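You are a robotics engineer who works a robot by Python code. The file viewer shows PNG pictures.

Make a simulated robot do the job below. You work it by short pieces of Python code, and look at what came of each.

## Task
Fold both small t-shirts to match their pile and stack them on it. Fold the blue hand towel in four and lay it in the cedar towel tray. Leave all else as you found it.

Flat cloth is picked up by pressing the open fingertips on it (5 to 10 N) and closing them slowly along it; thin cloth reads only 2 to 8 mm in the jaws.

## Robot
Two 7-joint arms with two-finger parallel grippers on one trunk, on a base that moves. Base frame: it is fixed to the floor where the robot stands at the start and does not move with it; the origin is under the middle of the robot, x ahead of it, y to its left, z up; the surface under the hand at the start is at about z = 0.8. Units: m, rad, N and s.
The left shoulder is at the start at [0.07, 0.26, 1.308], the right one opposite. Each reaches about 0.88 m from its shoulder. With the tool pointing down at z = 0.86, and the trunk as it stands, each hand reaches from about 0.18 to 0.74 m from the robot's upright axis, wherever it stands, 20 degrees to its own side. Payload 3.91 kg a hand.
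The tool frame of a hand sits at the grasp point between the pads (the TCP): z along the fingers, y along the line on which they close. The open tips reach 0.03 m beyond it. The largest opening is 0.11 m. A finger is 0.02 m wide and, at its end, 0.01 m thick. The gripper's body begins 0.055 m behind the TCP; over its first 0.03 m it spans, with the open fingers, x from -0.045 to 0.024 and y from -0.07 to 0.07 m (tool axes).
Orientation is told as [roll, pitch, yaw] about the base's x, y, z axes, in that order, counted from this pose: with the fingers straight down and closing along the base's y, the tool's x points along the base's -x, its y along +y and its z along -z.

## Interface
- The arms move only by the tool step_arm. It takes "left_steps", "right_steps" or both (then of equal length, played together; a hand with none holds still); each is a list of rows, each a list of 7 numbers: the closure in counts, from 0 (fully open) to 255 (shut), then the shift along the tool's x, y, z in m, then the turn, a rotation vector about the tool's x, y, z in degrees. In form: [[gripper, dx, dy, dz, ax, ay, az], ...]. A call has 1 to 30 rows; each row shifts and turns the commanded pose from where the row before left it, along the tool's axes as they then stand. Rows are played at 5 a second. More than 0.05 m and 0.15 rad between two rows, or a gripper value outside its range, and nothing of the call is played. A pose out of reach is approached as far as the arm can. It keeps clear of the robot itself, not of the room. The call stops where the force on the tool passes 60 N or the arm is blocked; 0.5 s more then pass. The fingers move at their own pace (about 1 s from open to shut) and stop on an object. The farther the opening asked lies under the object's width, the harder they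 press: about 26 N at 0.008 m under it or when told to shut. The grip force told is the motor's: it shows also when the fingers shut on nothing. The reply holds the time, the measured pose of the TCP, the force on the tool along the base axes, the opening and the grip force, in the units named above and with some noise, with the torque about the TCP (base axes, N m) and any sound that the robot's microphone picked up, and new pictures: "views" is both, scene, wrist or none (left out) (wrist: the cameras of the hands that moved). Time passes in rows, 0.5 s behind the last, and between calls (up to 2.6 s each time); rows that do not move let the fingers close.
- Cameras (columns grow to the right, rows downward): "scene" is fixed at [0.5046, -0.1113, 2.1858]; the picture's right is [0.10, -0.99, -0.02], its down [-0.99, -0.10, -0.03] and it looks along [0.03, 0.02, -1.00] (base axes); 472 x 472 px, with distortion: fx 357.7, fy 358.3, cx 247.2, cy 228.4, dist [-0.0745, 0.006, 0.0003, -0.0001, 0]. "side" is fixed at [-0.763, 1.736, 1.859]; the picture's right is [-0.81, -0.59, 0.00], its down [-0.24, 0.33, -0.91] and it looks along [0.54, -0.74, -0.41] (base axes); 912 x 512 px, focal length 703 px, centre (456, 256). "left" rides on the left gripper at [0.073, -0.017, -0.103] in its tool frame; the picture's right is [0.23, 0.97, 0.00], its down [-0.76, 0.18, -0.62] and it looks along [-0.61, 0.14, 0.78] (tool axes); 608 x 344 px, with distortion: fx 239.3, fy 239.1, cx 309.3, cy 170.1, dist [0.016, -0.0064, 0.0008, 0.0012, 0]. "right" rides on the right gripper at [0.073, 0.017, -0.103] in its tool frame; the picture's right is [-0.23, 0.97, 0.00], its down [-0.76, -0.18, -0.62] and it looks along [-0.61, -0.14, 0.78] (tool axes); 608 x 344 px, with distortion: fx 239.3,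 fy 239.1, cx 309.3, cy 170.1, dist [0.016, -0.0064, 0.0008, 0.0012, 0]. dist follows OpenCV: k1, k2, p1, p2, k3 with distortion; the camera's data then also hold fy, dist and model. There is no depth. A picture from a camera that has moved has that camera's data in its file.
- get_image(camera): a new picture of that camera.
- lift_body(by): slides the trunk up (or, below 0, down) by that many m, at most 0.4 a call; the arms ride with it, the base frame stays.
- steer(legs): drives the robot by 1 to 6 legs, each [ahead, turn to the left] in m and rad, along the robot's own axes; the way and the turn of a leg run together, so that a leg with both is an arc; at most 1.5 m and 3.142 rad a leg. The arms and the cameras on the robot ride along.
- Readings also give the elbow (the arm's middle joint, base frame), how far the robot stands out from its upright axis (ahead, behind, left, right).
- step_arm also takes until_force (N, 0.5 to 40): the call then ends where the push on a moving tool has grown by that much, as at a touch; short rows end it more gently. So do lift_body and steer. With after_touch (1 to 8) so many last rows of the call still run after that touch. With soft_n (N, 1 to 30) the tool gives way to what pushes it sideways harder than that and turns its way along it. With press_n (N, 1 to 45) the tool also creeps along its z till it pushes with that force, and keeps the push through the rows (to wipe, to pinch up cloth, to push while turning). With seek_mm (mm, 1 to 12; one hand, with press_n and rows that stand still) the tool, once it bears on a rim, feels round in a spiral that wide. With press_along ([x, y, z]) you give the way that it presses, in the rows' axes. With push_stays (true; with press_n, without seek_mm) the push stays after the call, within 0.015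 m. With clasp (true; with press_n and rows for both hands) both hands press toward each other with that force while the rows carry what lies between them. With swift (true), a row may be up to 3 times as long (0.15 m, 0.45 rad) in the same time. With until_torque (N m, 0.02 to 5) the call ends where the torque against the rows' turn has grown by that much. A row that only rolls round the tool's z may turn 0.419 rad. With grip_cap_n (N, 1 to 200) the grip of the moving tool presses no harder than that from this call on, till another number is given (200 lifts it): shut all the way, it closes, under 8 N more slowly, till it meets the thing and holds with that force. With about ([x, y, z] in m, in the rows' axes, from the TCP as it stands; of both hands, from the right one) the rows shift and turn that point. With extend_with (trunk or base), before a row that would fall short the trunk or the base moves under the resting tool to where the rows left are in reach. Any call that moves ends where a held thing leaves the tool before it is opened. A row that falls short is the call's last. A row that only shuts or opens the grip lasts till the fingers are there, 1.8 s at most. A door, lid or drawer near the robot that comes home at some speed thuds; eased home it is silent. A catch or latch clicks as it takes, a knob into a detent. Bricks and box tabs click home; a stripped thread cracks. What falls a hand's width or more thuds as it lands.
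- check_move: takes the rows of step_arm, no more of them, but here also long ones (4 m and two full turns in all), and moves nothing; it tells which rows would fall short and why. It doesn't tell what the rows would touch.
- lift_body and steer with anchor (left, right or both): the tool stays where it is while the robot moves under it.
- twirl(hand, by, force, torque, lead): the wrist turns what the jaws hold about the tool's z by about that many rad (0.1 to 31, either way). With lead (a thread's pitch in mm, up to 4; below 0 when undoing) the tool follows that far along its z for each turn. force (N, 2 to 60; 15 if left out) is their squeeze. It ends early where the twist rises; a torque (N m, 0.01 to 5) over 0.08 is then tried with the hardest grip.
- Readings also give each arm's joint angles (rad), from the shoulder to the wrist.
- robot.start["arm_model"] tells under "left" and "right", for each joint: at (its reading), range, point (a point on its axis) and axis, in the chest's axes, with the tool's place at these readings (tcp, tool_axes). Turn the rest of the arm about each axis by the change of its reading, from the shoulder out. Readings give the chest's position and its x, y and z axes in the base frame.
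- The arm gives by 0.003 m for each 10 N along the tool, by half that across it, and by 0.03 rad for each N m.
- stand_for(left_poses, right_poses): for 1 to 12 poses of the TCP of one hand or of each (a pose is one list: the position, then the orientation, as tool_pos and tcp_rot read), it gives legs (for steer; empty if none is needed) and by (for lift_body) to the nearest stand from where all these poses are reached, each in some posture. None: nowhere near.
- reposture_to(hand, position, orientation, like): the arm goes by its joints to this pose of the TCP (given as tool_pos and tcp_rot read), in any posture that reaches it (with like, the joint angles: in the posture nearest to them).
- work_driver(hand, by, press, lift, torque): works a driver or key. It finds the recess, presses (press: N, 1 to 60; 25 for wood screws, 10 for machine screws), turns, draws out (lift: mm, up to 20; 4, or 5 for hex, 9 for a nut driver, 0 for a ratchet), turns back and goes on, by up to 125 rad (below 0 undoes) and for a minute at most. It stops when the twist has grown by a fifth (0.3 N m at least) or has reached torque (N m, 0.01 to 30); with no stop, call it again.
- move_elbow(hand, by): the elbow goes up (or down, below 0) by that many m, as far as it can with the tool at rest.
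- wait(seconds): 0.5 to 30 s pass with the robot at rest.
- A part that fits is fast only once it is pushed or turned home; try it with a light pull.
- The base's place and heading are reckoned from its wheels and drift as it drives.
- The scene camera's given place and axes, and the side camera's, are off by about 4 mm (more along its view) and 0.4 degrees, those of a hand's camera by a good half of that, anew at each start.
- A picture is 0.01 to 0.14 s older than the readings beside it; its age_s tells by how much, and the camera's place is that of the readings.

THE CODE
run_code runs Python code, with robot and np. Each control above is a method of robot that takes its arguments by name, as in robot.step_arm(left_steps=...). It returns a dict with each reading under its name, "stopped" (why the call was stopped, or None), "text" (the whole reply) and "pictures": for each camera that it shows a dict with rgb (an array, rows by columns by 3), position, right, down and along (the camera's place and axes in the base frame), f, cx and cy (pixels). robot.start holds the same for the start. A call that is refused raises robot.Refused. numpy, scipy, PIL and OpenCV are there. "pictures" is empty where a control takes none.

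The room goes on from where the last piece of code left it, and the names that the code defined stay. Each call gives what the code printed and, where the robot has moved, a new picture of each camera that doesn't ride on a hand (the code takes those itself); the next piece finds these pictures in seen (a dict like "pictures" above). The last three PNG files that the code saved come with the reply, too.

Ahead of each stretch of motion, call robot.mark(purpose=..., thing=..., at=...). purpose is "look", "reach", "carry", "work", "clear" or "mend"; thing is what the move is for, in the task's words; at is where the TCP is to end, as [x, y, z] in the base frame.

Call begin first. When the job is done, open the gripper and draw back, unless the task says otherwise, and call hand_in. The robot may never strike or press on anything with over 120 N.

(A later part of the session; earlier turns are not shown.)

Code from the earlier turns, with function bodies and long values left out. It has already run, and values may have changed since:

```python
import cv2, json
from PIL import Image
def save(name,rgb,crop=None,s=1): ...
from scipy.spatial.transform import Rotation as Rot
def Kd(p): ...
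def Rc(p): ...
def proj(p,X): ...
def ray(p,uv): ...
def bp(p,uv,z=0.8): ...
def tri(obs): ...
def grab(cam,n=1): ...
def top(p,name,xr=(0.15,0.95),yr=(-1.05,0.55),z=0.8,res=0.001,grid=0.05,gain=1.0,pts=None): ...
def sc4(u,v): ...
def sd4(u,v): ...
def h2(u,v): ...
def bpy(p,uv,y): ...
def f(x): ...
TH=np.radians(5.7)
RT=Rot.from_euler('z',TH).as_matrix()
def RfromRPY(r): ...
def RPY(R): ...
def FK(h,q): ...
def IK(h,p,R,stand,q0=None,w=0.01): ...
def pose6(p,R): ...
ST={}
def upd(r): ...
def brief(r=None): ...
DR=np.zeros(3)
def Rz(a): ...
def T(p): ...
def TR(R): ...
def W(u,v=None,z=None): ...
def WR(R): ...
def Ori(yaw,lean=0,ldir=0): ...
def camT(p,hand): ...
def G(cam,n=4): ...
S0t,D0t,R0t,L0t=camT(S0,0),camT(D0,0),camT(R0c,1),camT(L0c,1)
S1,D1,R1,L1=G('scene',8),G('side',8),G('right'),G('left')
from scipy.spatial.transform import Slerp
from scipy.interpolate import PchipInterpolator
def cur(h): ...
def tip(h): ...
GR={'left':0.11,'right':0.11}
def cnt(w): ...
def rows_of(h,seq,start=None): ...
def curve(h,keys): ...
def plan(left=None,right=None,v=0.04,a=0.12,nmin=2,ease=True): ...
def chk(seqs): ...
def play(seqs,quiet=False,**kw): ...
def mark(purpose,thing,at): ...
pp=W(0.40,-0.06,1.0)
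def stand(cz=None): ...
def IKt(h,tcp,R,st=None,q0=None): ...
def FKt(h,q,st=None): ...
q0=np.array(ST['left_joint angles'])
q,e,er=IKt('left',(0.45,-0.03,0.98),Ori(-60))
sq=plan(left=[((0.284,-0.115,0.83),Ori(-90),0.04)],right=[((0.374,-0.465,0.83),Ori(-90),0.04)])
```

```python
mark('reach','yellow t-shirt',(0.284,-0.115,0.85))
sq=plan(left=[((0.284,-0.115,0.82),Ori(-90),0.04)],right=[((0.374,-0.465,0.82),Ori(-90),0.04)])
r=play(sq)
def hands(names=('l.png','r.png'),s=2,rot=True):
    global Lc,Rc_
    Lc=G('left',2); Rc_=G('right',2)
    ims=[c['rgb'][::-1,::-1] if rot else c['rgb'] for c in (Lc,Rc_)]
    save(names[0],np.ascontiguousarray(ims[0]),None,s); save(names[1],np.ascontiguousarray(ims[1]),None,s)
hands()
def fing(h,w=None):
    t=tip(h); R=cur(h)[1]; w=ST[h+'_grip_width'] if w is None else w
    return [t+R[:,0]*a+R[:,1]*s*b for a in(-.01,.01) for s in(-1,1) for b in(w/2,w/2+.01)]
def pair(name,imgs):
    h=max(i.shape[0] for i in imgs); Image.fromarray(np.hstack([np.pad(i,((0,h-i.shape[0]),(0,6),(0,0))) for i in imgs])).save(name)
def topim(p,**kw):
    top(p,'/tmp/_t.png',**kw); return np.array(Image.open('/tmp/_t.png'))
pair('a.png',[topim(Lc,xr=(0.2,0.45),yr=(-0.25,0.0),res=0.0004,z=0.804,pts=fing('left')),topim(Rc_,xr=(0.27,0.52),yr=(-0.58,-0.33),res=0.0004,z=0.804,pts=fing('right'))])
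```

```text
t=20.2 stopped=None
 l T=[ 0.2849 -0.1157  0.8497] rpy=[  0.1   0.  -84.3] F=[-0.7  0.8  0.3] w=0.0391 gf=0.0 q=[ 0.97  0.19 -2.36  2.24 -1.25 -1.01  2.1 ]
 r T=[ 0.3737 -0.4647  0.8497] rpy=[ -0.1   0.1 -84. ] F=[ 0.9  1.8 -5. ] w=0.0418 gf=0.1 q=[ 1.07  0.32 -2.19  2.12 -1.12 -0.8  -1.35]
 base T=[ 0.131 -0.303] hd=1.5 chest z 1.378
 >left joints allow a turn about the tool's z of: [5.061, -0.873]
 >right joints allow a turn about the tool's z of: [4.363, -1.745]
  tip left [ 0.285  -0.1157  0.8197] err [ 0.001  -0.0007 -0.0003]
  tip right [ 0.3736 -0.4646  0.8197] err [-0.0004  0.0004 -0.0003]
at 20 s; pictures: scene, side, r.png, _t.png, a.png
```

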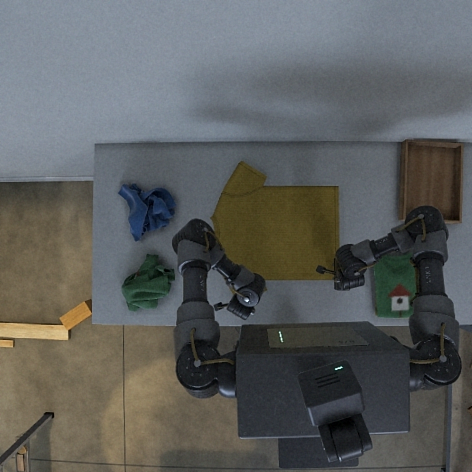

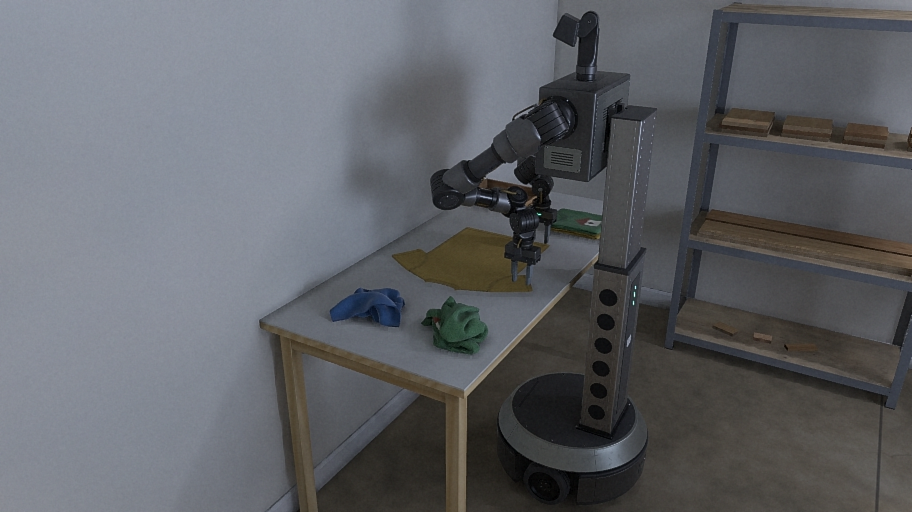

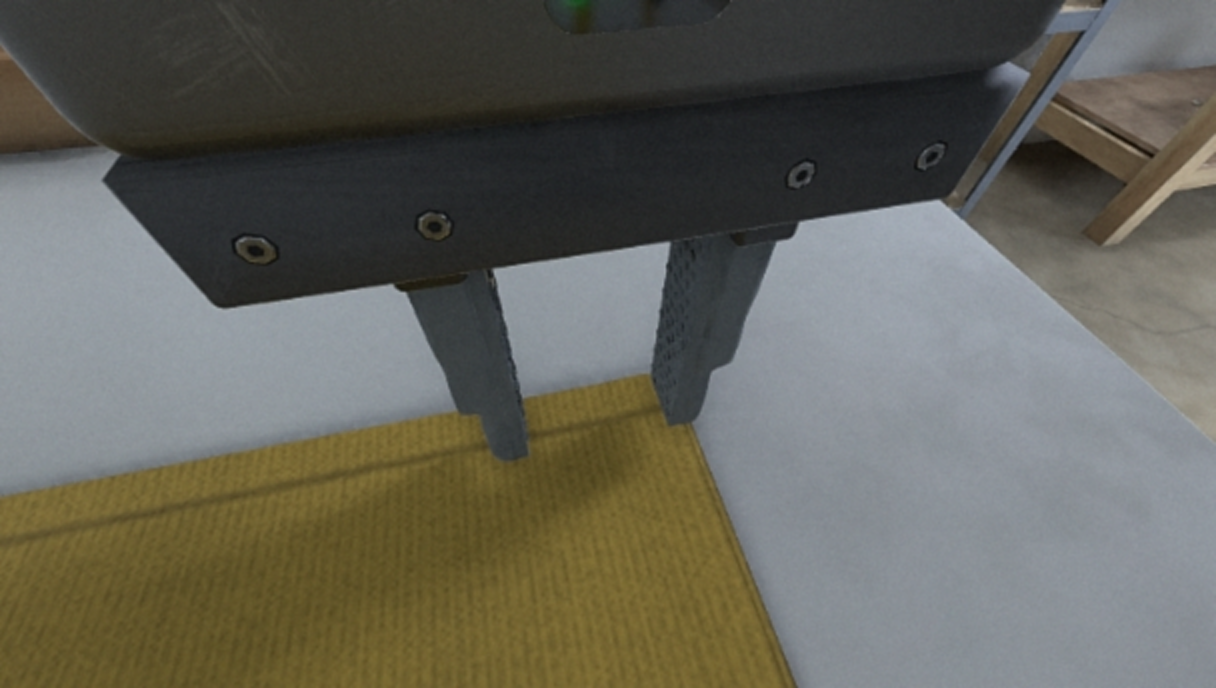

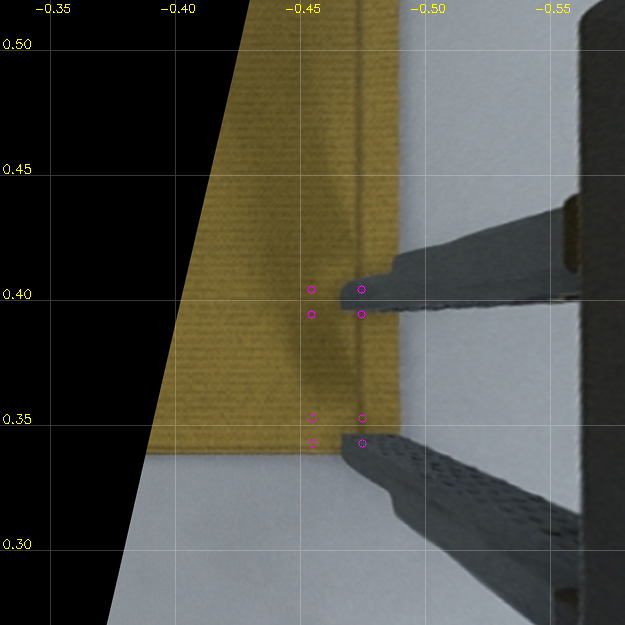

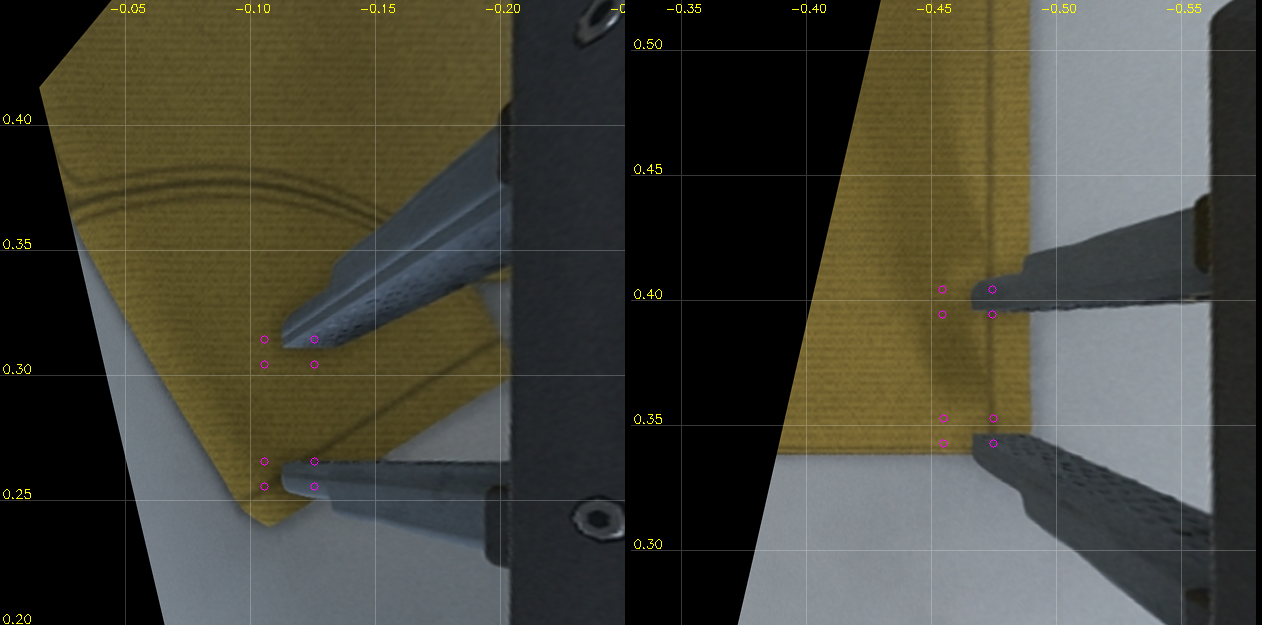

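```python
def topim(p,**kw):
    xr,yr,res=kw['xr'],kw['yr'],kw['res']
    import io
    buf=io.BytesIO(); buf.name='x.bmp'
    top(p,'/tmp/_t.bmp',**kw); return np.array(Image.open('/tmp/_t.bmp'))
mark('reach','yellow t-shirt',(0.279,-0.112,0.832))
sq={'left':[((0.281,-0.113,0.813),Ori(-90),0.04),((0.279,-0.112,0.809),Ori(-90),0.04)]+[((0.279,-0.112,0.809),Ori(-90),0.04)]*2,
    'right':[((0.371,-0.466,0.813),Ori(-90),0.04),((0.369,-0.467,0.809),Ori(-90),0.04)]+[((0.369,-0.467,0.809),Ori(-90),0.04)]*2}
r=play(sq)
def still(hs,n,w=None): return {h+'_steps':[[cnt(GR[h] if w is None else w),0,0,0,0,0,0]]*n for h in hs}
if abs(ST['right_contact_force'][2])<2.5 and abs(ST['left_contact_force'][2])<2.5:
    r=upd(robot.step_arm(**still(('left','right'),6),press_n=7)); brief(); print(tip('left'),tip('right'))
```

```text
t=21.1 stopped=None
 l T=[ 0.2791 -0.1113  0.8387] rpy=[  0.1   0.  -84.3] F=[-0.7  0.3  0.6] w=0.0391 gf=0.2 q=[ 0.94  0.23 -2.35  2.21 -1.19 -1.03  2.01]
 r T=[ 0.3696 -0.4671  0.839 ] rpy=[ -0.1   0.1 -84.5] F=[ 0.8  1.6 -5.4] w=0.0418 gf=0.0 q=[ 1.04  0.33 -2.2   2.09 -1.09 -0.82 -1.39]
 base T=[ 0.131 -0.303] hd=1.5 chest z 1.378
 >left joints allow a turn about the tool's z of: [5.061, -1.047]
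 >right joints allow a turn about the tool's z of: [4.363, -1.745]
  tip left [ 0.2792 -0.1113  0.8087] err [ 0.0002  0.0007 -0.0003]
  tip right [ 0.3696 -0.467   0.809 ] err [ 0.0006 -0.      0.    ]
at 21 s; pictures: scene, side
```

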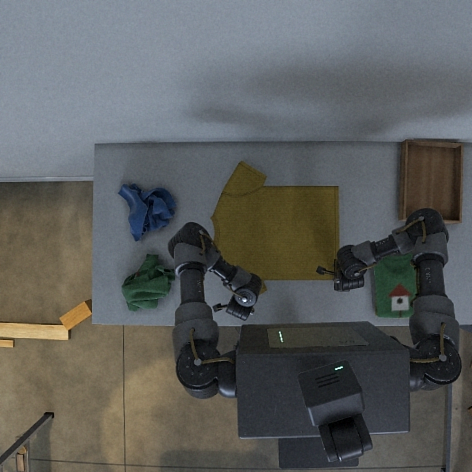

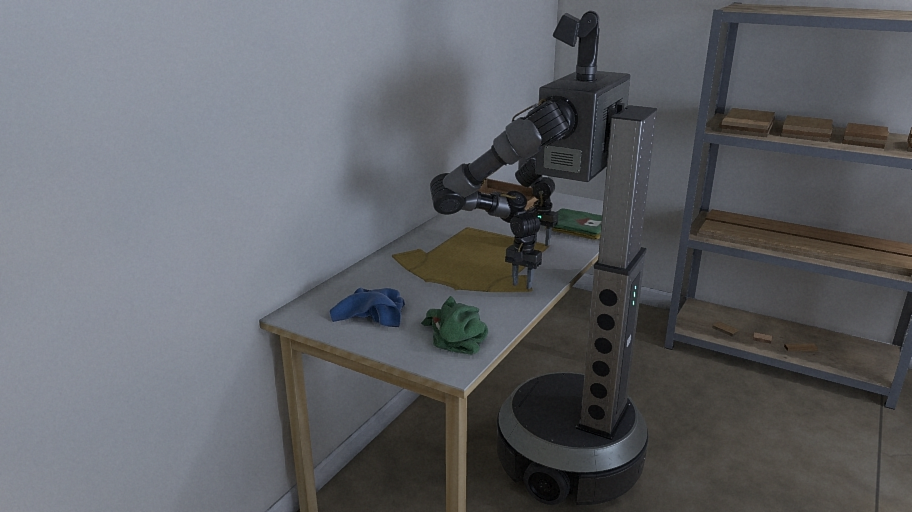

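```python
r=upd(robot.step_arm(**still(('left','right'),7),press_n=6)); brief(); print(tip('left'),tip('right'))
hands()
```

```text
t=22.8 stopped=None
 l T=[ 0.2786 -0.1112  0.8325] rpy=[  0.1  -0.1 -84.3] F=[-0.5 -0.2  5.1] w=0.0391 gf=0.0 q=[ 0.92  0.25 -2.34  2.18 -1.15 -1.04  1.94]
 r T=[ 0.3697 -0.467   0.8322] rpy=[  0.3   0.  -84.4] F=[1.7 1.1 6.4] w=0.0392 gf=0.6 q=[ 1.02  0.33 -2.2   2.07 -1.07 -0.83 -1.42]
 base T=[ 0.131 -0.303] hd=1.5 chest z 1.378
 >left joints allow a turn about the tool's z of: [4.887, -1.047]
 >right joints allow a turn about the tool's z of: [4.538, -1.571]
[ 0.27869026 -0.11126353  0.80250012] [ 0.36989193 -0.46701226  0.80220037]
at 23 s; pictures: scene, side, l.png, r.png
```

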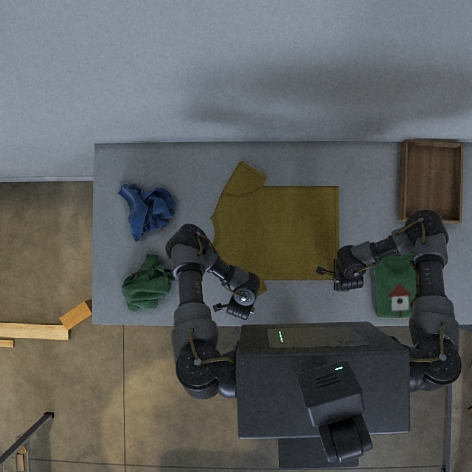

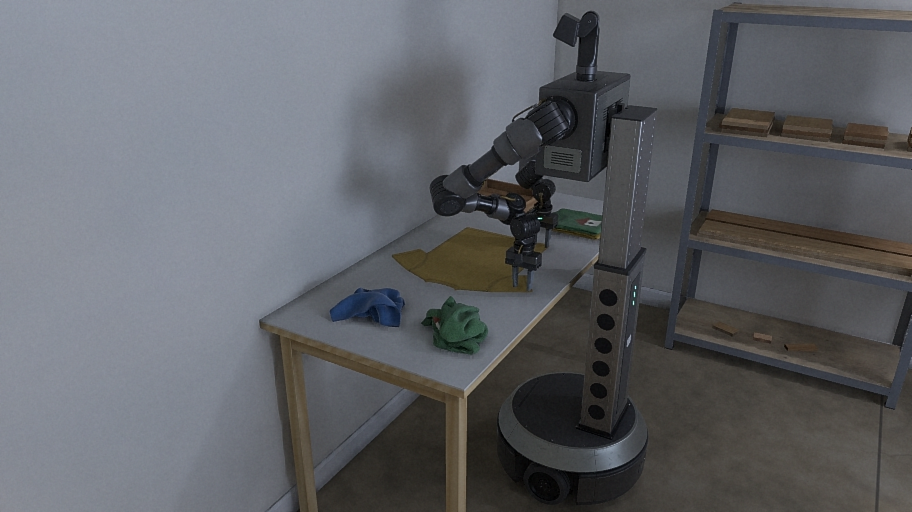

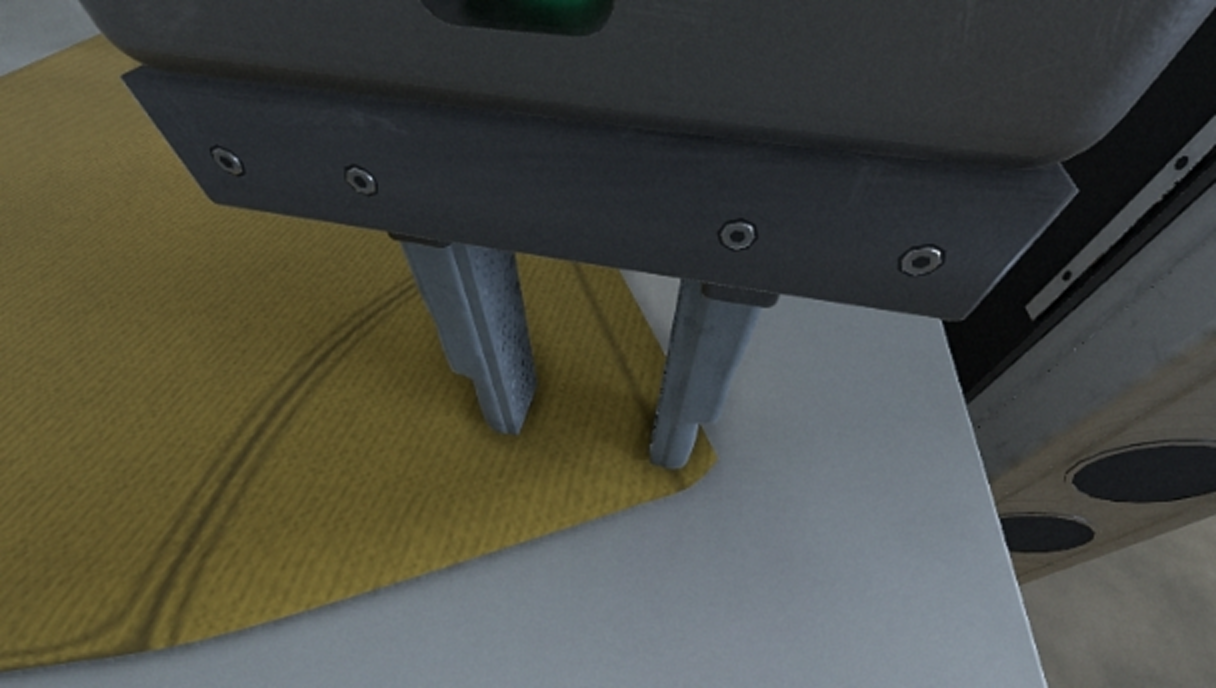

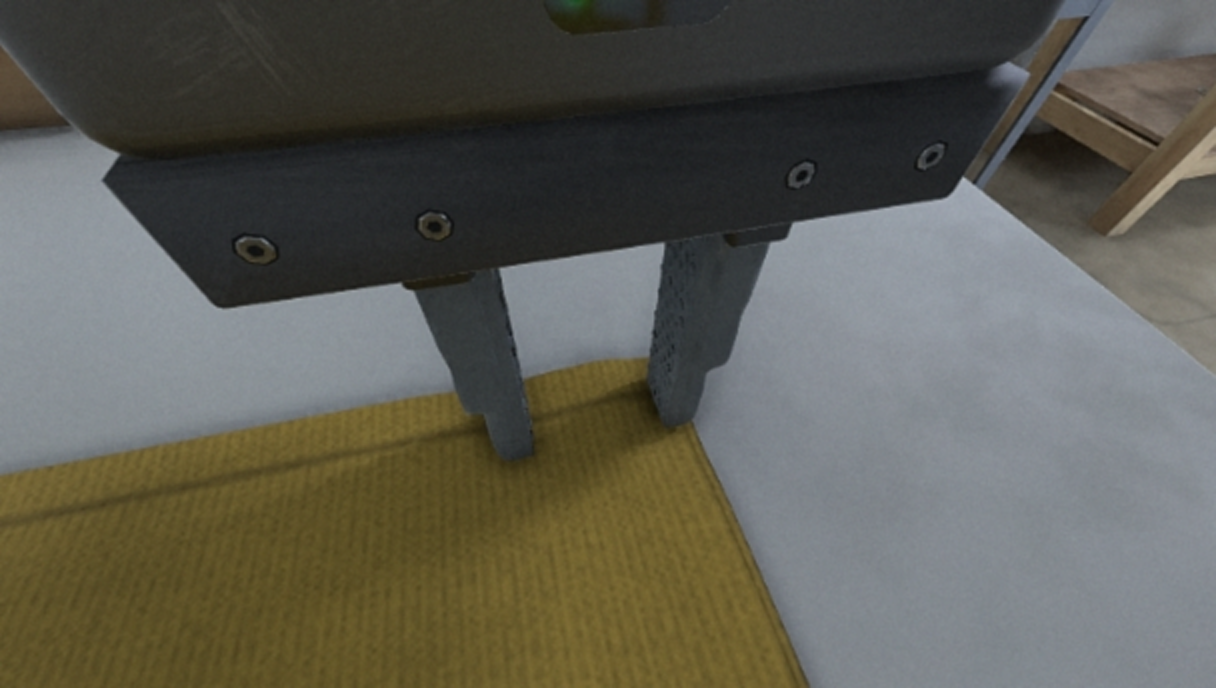

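```python
def pinch(shift,press=6,n=8,pre=0,w1=0.0):
    """shift: hand -> table-frame vector that the TCP moves while the jaws shut"""
    kw={}
    for h,d in shift.items():
        R=cur(h)[1]; dl=R.T@np.array(d,float)/n; w0=GR[h]
        kw[h+'_steps']=[[cnt(w0),0,0,0,0,0,0]]*pre+[[cnt(w0+(w1-w0)*(i+1)/n)]+list(map(float,dl))+[0,0,0] for i in range(n)]+[[cnt(w1),0,0,0,0,0,0]]
    r=upd(robot.step_arm(press_n=press,**kw))
    for h in shift: GR[h]=w1
    brief(r); print([tip(h).round(4) for h in shift]); return r
mark('reach','yellow t-shirt',(0.296,-0.112,0.832))
r=pinch({'left':(0.017,0,0),'right':(0.017,0,0)})
hands()
```

```text
t=24.9 stopped=None
 l T=[ 0.2941 -0.1115  0.8324] rpy=[  0.   -0.1 -84.2] F=[-2.  -0.2  7.1] w=0.0045 gf=5.1 q=[ 0.95  0.28 -2.31  2.17 -1.11 -1.    1.85]
 r T=[ 0.3851 -0.4665  0.8323] rpy=[  0.1   0.1 -84.6] F=[-2.   2.9  6.9] w=0.0061 gf=5.7 q=[ 1.04  0.35 -2.18  2.04 -1.05 -0.79 -1.47]
 base T=[ 0.131 -0.303] hd=1.5 chest z 1.378
 >left joints allow a turn about the tool's z of: [4.887, -1.222]
 >right joints allow a turn about the tool's z of: [4.538, -1.571]
[array([ 0.2941, -0.1116,  0.8024]), array([ 0.3851, -0.4665,  0.8023])]
at 25 s; pictures: scene, side, l.png, r.png
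```

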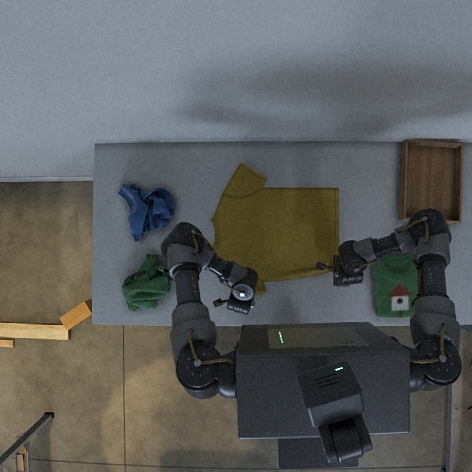

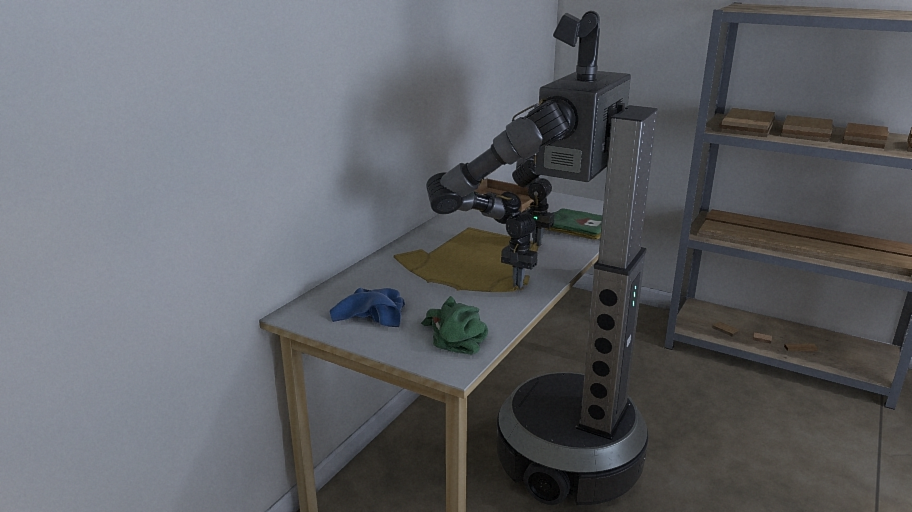

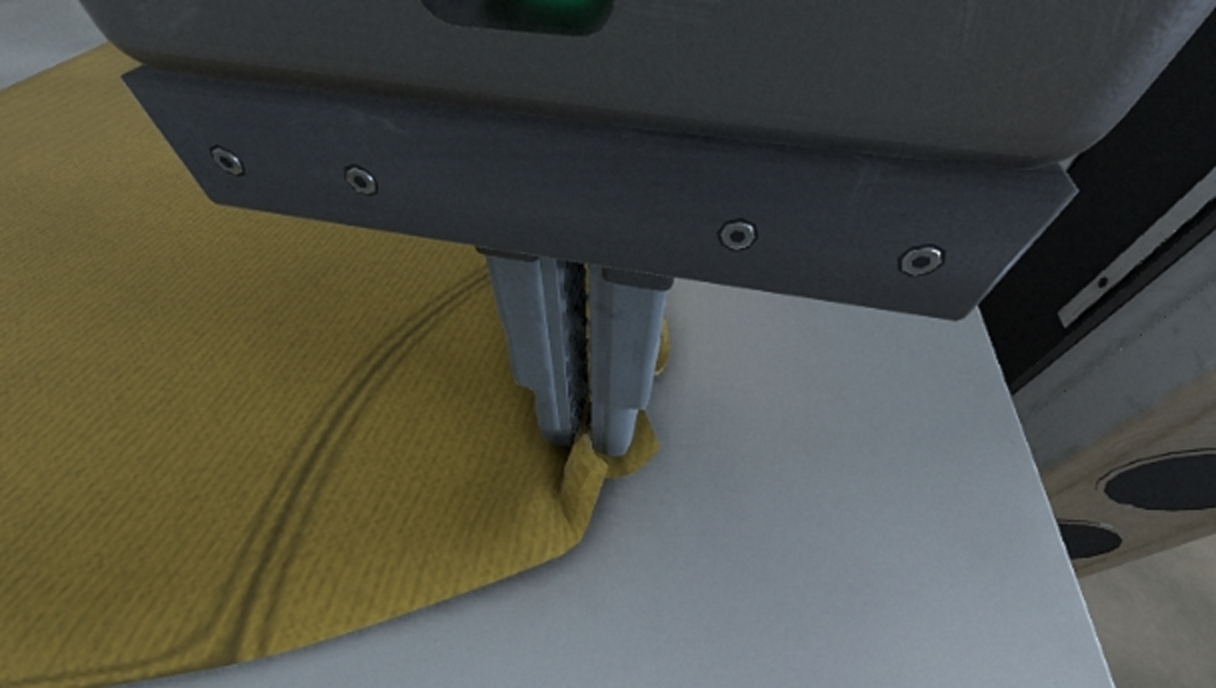

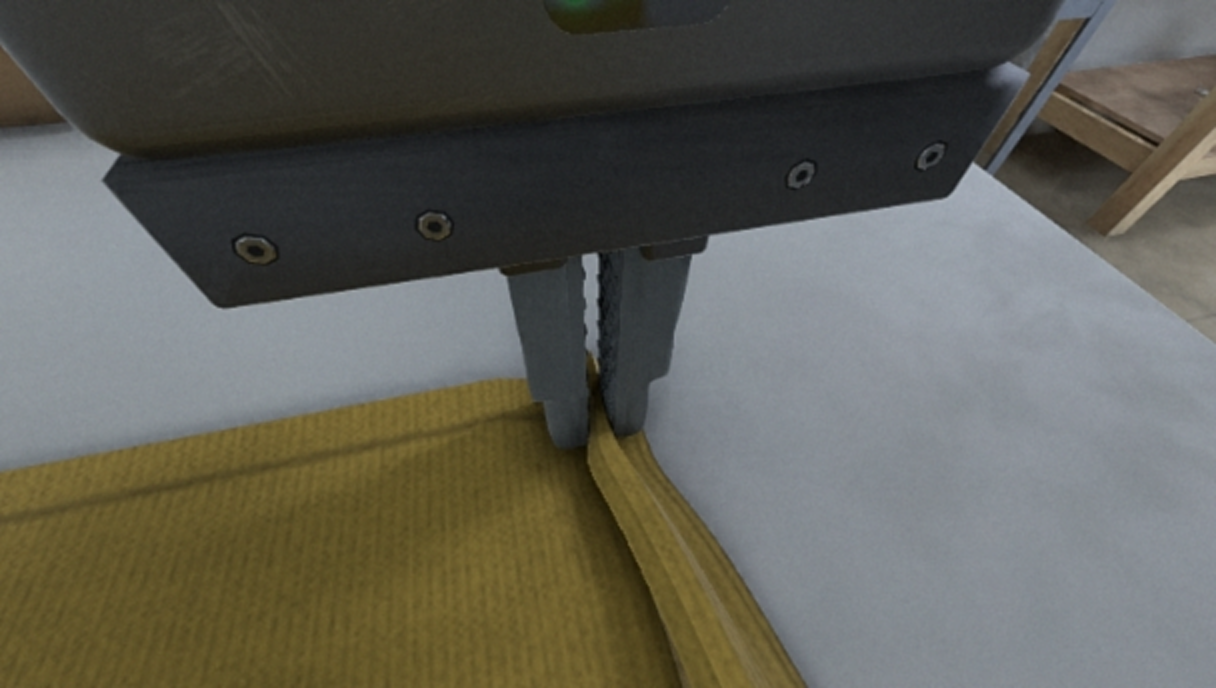

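```python
def colmask(raw,col):
    r,g,b=[raw[...,i].astype(float) for i in range(3)]; s=r+g+b+1e-6
    if col=='y': return (b/s<0.265)&(r/s>0.35)&(g/s>0.35)
    if col=='g': return (g/s>0.39)&(r/s<0.33)
    if col=='b': return (b/s>0.43)
def edges(p,col,vs=(),us=(),z=0.803,xr=(0.17,0.9),yr=(-0.62,0.2)):
    raw=top(p,None,xr=xr,yr=yr,z=z,res=0.001,grid=0); m=colmask(raw,col)
    m=cv2.morphologyEx(m.astype(np.uint8),cv2.MORPH_OPEN,np.ones((3,3)))
    for v in vs:
        i=np.where(m[:,int(round((yr[1]-v)*1000))])[0]
        if len(i): print('  v=%.3f u from %.3f to %.3f'%(v,xr[1]-i.max()*.001,xr[1]-i.min()*.001))
    for u in us:
        i=np.where(m[int(round((xr[1]-u)*1000))])[0]
        if len(i): print('  u=%.3f v from %.3f to %.3f'%(u,yr[1]-i.max()*.001,yr[1]-i.min()*.001))
S=G('scene',6)
edges(S1,'y',vs=(-0.11,-0.22,-0.28),us=(0.58,)); edges(S,'y',vs=(-0.11,-0.22,-0.35,-0.47),us=(0.58,))
def foldarc(h,mirror,n,lean_end,zend,hfac=0.9,hmin=0.0,yaw=-90,axis=0,dlat=0.0):
    t0=tip(h); d=mirror-t0[axis]; sg=np.sign(d); out=[]
    ldir={(0,1):0,(0,-1):180,(1,1):90,(1,-1):-90}[(axis,int(sg))]
    for i in range(1,n+1):
        s=i/n; ph=np.pi*(0.5*s+0.5*(3*s*s-2*s**3))
        x=-np.cos(ph); t=t0.copy(); t[axis]=mirror+x*d; t[1-axis]+=dlat*(x+1)/2
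        H=max(hfac*abs(d),hmin)
        t[2]=t0[2]+H*(1-abs(x)**1.6)**0.9+(zend-t0[2])*min(1,(x+1)/2*1.0)+0.003*np.sin(ph)**.5*(s<1)
        l=lean_end*np.clip((s-0.2)/0.75,0,1)
        out.append((t,Ori(yaw,l,ldir),0.0))
    return out
sq={'left':foldarc('left',0.421,20,35,0.822),'right':foldarc('right',0.421,20,35,0.820,hmin=0.035)}
print(np.array([np.r_[a[0][[0,2]],b[0][[0,2]]] for a,b in zip(sq['left'],sq['right'])]).round(3)); chk(sq)
```

```text
v=-0.110 u from 0.246 to 0.802
  v=-0.220 u from 0.344 to 0.704
  v=-0.280 u from 0.344 to 0.705
  u=0.580 v from -0.488 to 0.010
  v=-0.110 u from 0.396 to 0.795
  v=-0.220 u from 0.338 to 0.698
  v=-0.350 u from 0.353 to 0.698
  v=-0.470 u from 0.385 to 0.698
  u=0.580 v from -0.485 to 0.004
[[0.295 0.805 0.385 0.804]
 [0.297 0.809 0.386 0.805]
 [0.301 0.817 0.387 0.808]
 [0.308 0.829 0.389 0.813]
 [0.319 0.845 0.392 0.818]
 [0.334 0.864 0.396 0.825]
 [0.352 0.884 0.401 0.832]
 [0.373 0.904 0.407 0.839]
 [0.396 0.92  0.414 0.845]
 [0.421 0.929 0.421 0.849]
 [0.446 0.924 0.428 0.849]
 [0.469 0.911 0.435 0.846]
 [0.49  0.895 0.441 0.841]
 [0.508 0.877 0.446 0.837]
 [0.523 0.861 0.45  0.832]
 [0.534 0.846 0.453 0.828]
 [0.541 0.836 0.455 0.825]
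 [0.545 0.828 0.456 0.823]
 [0.547 0.824 0.457 0.821]
 [0.548 0.822 0.457 0.82 ]]
20 rows; check: every row is in reach
at 25 s; pictures: scene, side
```

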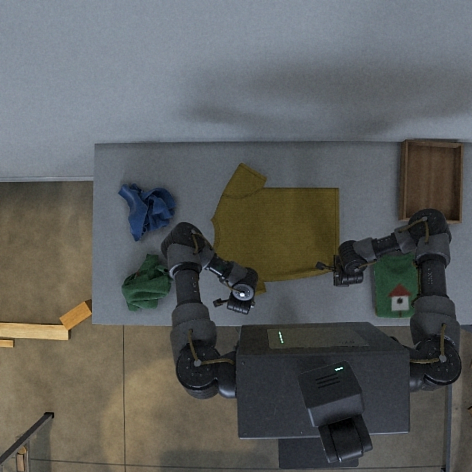

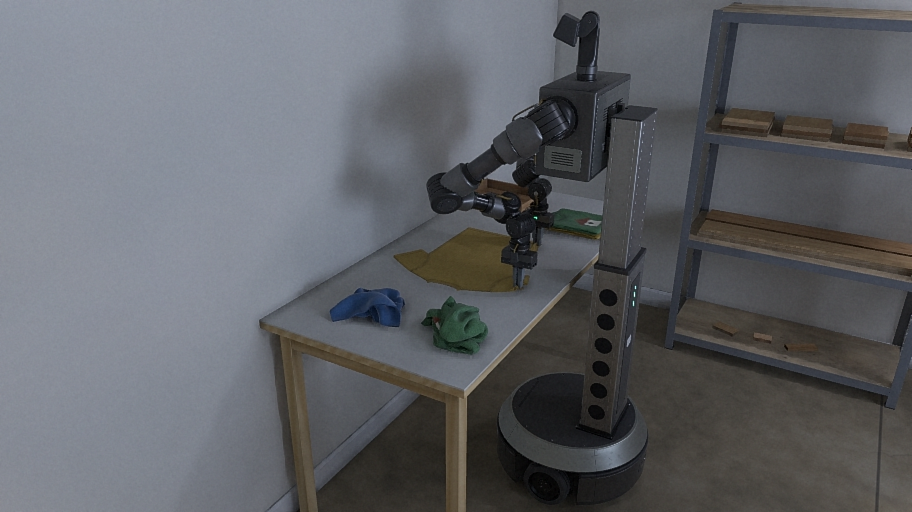

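```python
sq={'left':foldarc('left',0.418,20,35,0.822),'right':foldarc('right',0.418,20,35,0.820,hmin=0.035)}
mark('work','yellow t-shirt',sq['left'][-1][0]+[0.017,0,0.025])
r=play(sq)
def look(xr=(0.2,0.88),yr=(-0.62,0.12),side=(370,200,590,320),z=0.805,hs=True):
    global S,D
    S=G('scene',6); D=G('side',4)
    a=topim(S,xr=xr,yr=yr,res=0.0009,z=z,gain=1.45)
    k=min(5,900/(side[2]-side[0]))
    b=cv2.resize(np.clip(D['rgb']*1.45,0,255).astype(np.uint8)[side[1]:side[3],side[0]:side[2]],None,fx=k,fy=k,interpolation=cv2.INTER_CUBIC)
    pair('a.png',[a,b])
    if hs: hands()
look()
```

```text
t=29.3 stopped=None
 l T=[ 0.5603 -0.1112  0.8462] rpy=[-34.7   0.3 -84.2] F=[-1.1 -0.1  0.3] w=0.0043 gf=4.1 q=[ 1.22  0.07 -2.24  0.9  -1.21  0.58  0.83]
 r T=[ 0.469  -0.4668  0.8409] rpy=[-34.6   0.1 -84.1] F=[ 1.2  1.  -5.5] w=0.0054 gf=4.3 q=[ 1.16  0.28 -2.08  1.43 -1.13  0.26 -1.97]
 base T=[ 0.131 -0.303] hd=1.5 chest z 1.378
 >left joints allow a turn about the tool's z of: [4.014, -2.269]
 >right joints allow a turn about the tool's z of: [5.061, -1.222]
  tip left [ 0.5432 -0.1111  0.8215] err [ 0.0013  0.0005 -0.0005]
  tip right [ 0.4519 -0.4668  0.8162] err [ 0.001  -0.0003 -0.0038]
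at 30 s; pictures: scene, side, a.png, l.png, r.png
```

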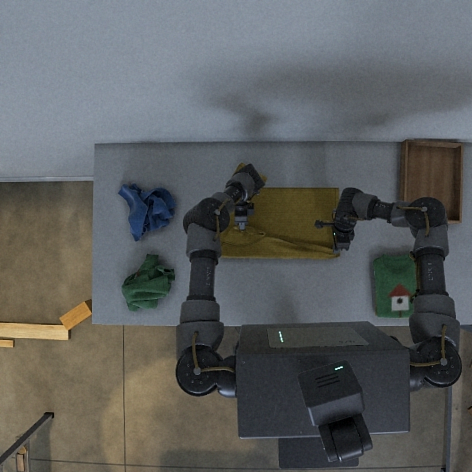

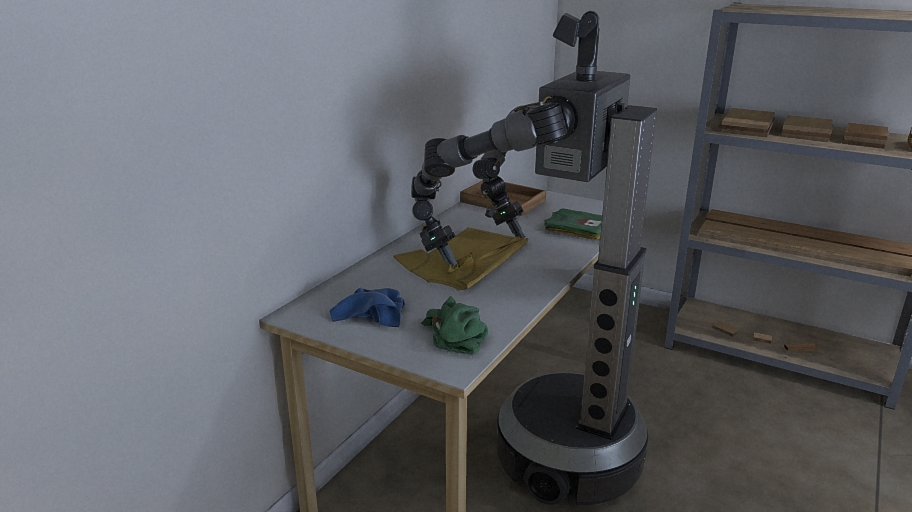

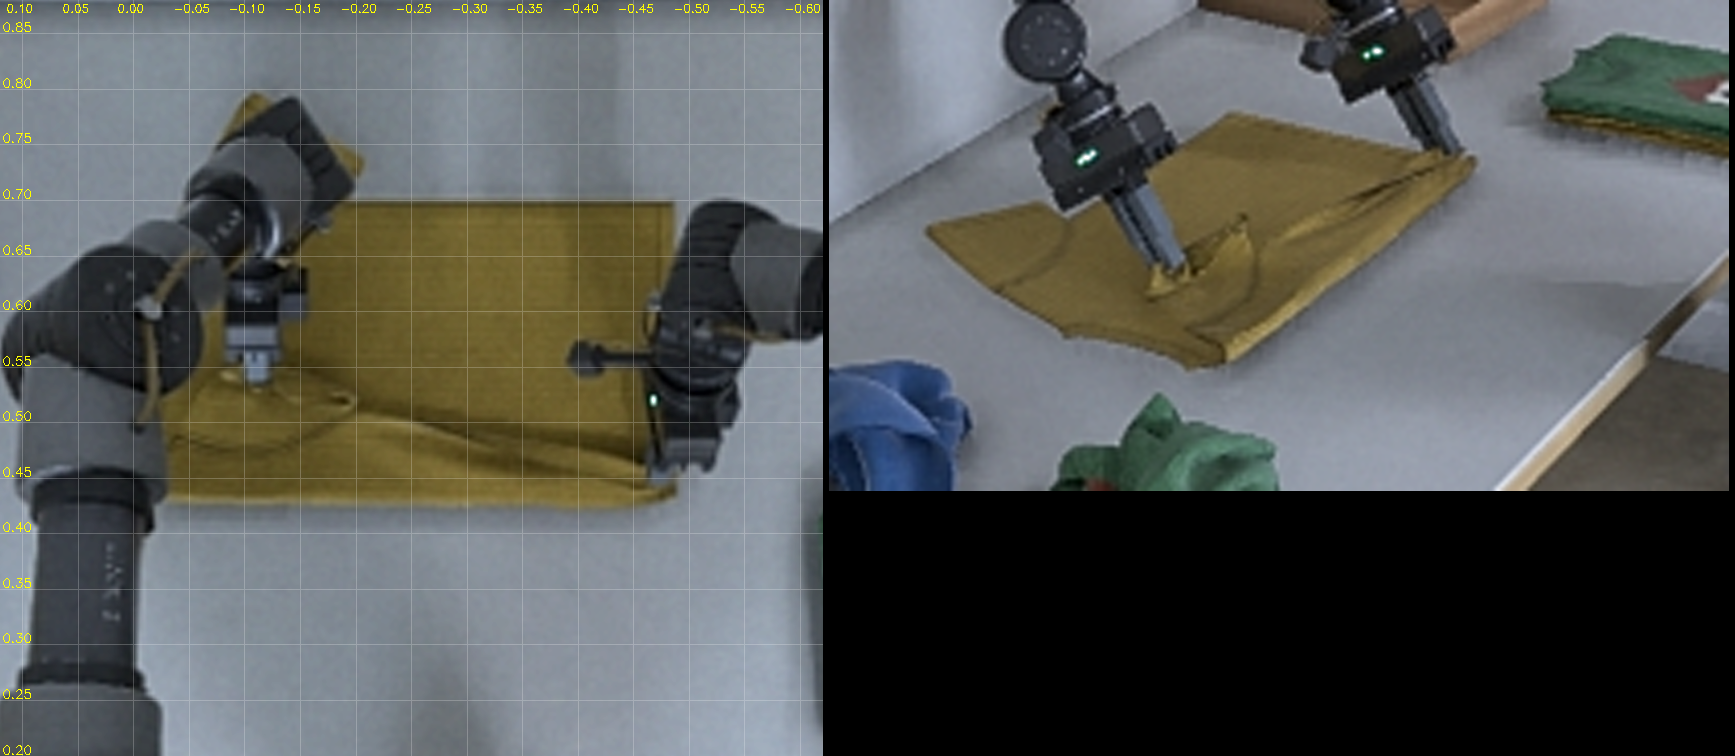

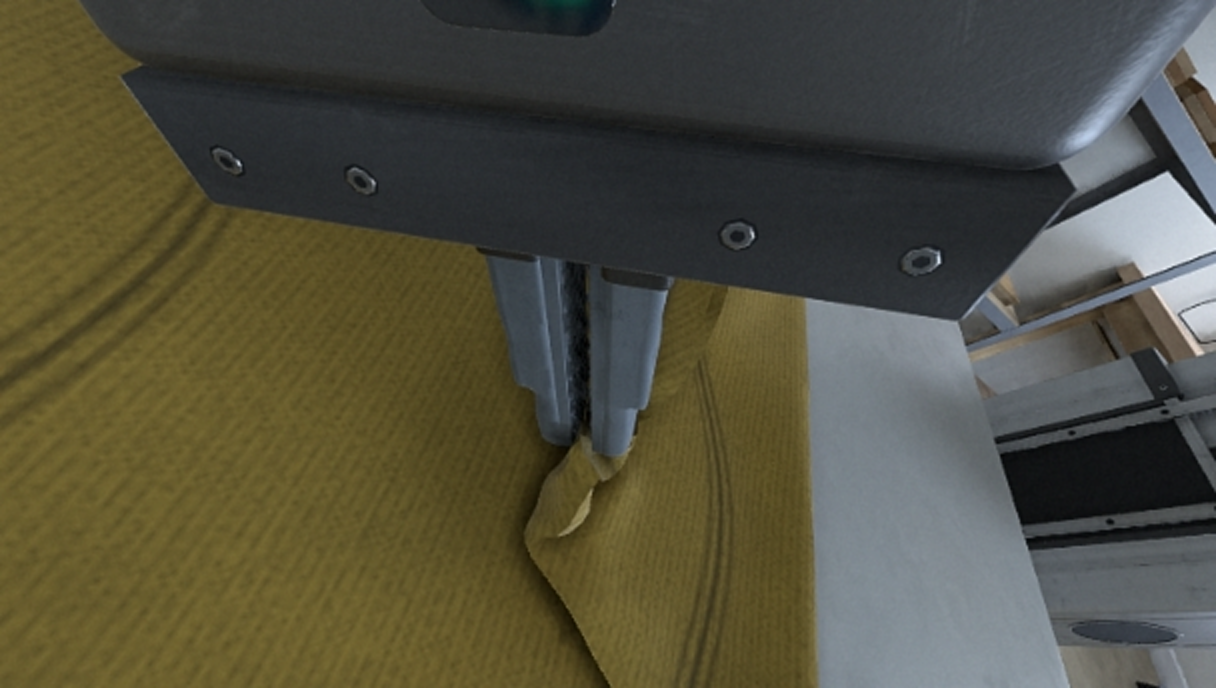

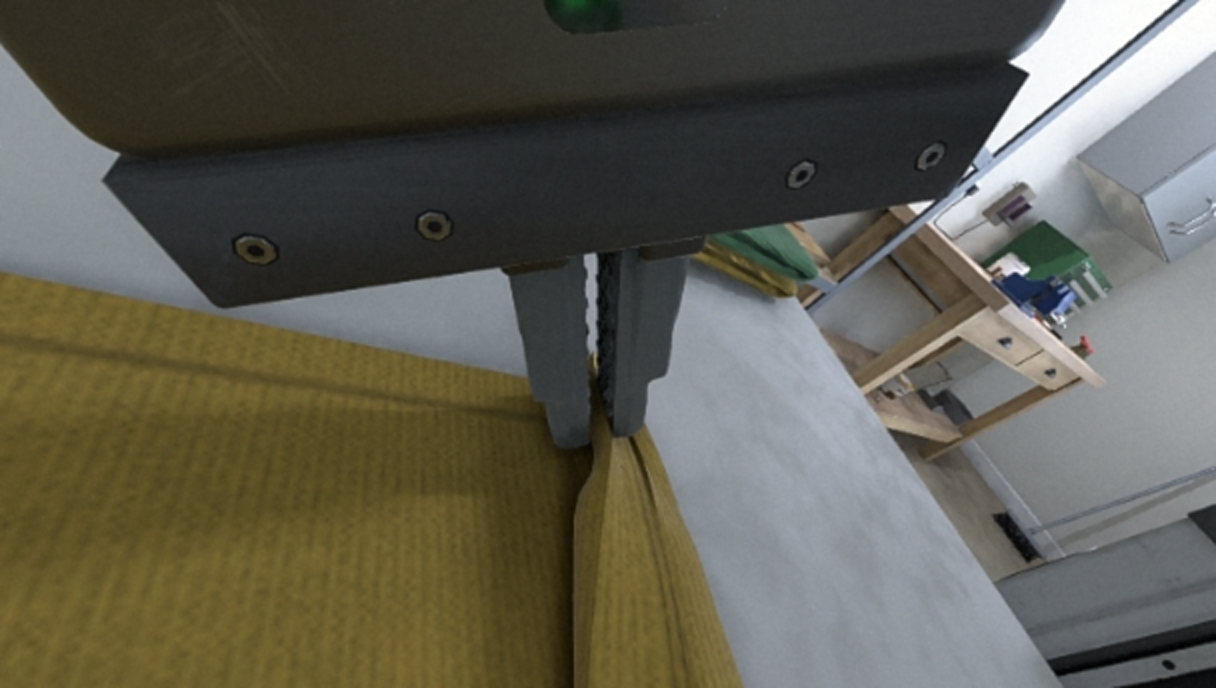

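```python
def release(h,dirdeg,lean0,yaw=-90,sweep=0.055,z=0.818,wopen=0.04,up=0.05):
    """open with the trailing finger at rest, un-lean, stroke on in direction dirdeg, rise"""
    t0=tip(h); d=np.array([np.cos(np.radians(dirdeg)),np.sin(np.radians(dirdeg)),0]); out=[]
    prof=[(0.0,0.3,0.8),(0.0,0.55,0.6),(0.03,0.8,0.4),(0.12,1,0.2),(0.3,1,0.1),(0.52,1,0),(0.76,1,0),(1.0,1,0)]
    for i,(s,o,l) in enumerate(prof):
        R=Ori(yaw,lean0*l,dirdeg); y=R[:,1]*np.sign(R[:,1]@d); w=wopen*o
        pu=t0+d*sweep*s; pu[2]=t0[2]+(z+0.002*(l>0.3)-t0[2])*min(1,(i+1)/2)
        out.append((pu+y*w/2,R,w))
    t,R,w=out[-1]
    out.append((t+d*0.012+[0,0,up*0.3],R,w)); out.append((t+d*0.022+[0,0,up*0.75],R,w)); out.append((t+d*0.026+[0,0,up],R,w))
    return out
sq={'left':release('left',0,35),'right':release('right',0,35)}
chk(sq); mark('clear','yellow t-shirt',sq['left'][-1][0]+[0,0,0.03])
r=play(sq); look()
```

```text
11 rows; check: every row is in reach
t=32.2 stopped=None
 l T=[ 0.6451 -0.1112  0.8977] rpy=[  0.1  -0.1 -84.4] F=[-0.9  0.7  0.3] w=0.0405 gf=0.1 q=[ 1.36  0.32 -2.03  1.44 -1.02 -0.13  1.09]
 r T=[ 0.5541 -0.4669  0.898 ] rpy=[ -0.4  -0.3 -84.5] F=[ 0.6  1.8 -5.5] w=0.0405 gf=0.0 q=[ 1.33  0.39 -2.06  1.82 -1.06 -0.34 -1.72]
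 base T=[ 0.131 -0.303] hd=1.5 chest z 1.378
 >left joints allow a turn about the tool's z of: [4.363, -2.094]
 >right joints allow a turn about the tool's z of: [4.712, -1.396]
  tip left [ 0.6452 -0.1113  0.8677] err [ 0.001  -0.0002 -0.0003]
  tip right [ 0.5539 -0.4671  0.868 ] err [ 0.0009 -0.0003  0.    ]
at 32 s; pictures: scene, side, a.png, l.png, r.png
```

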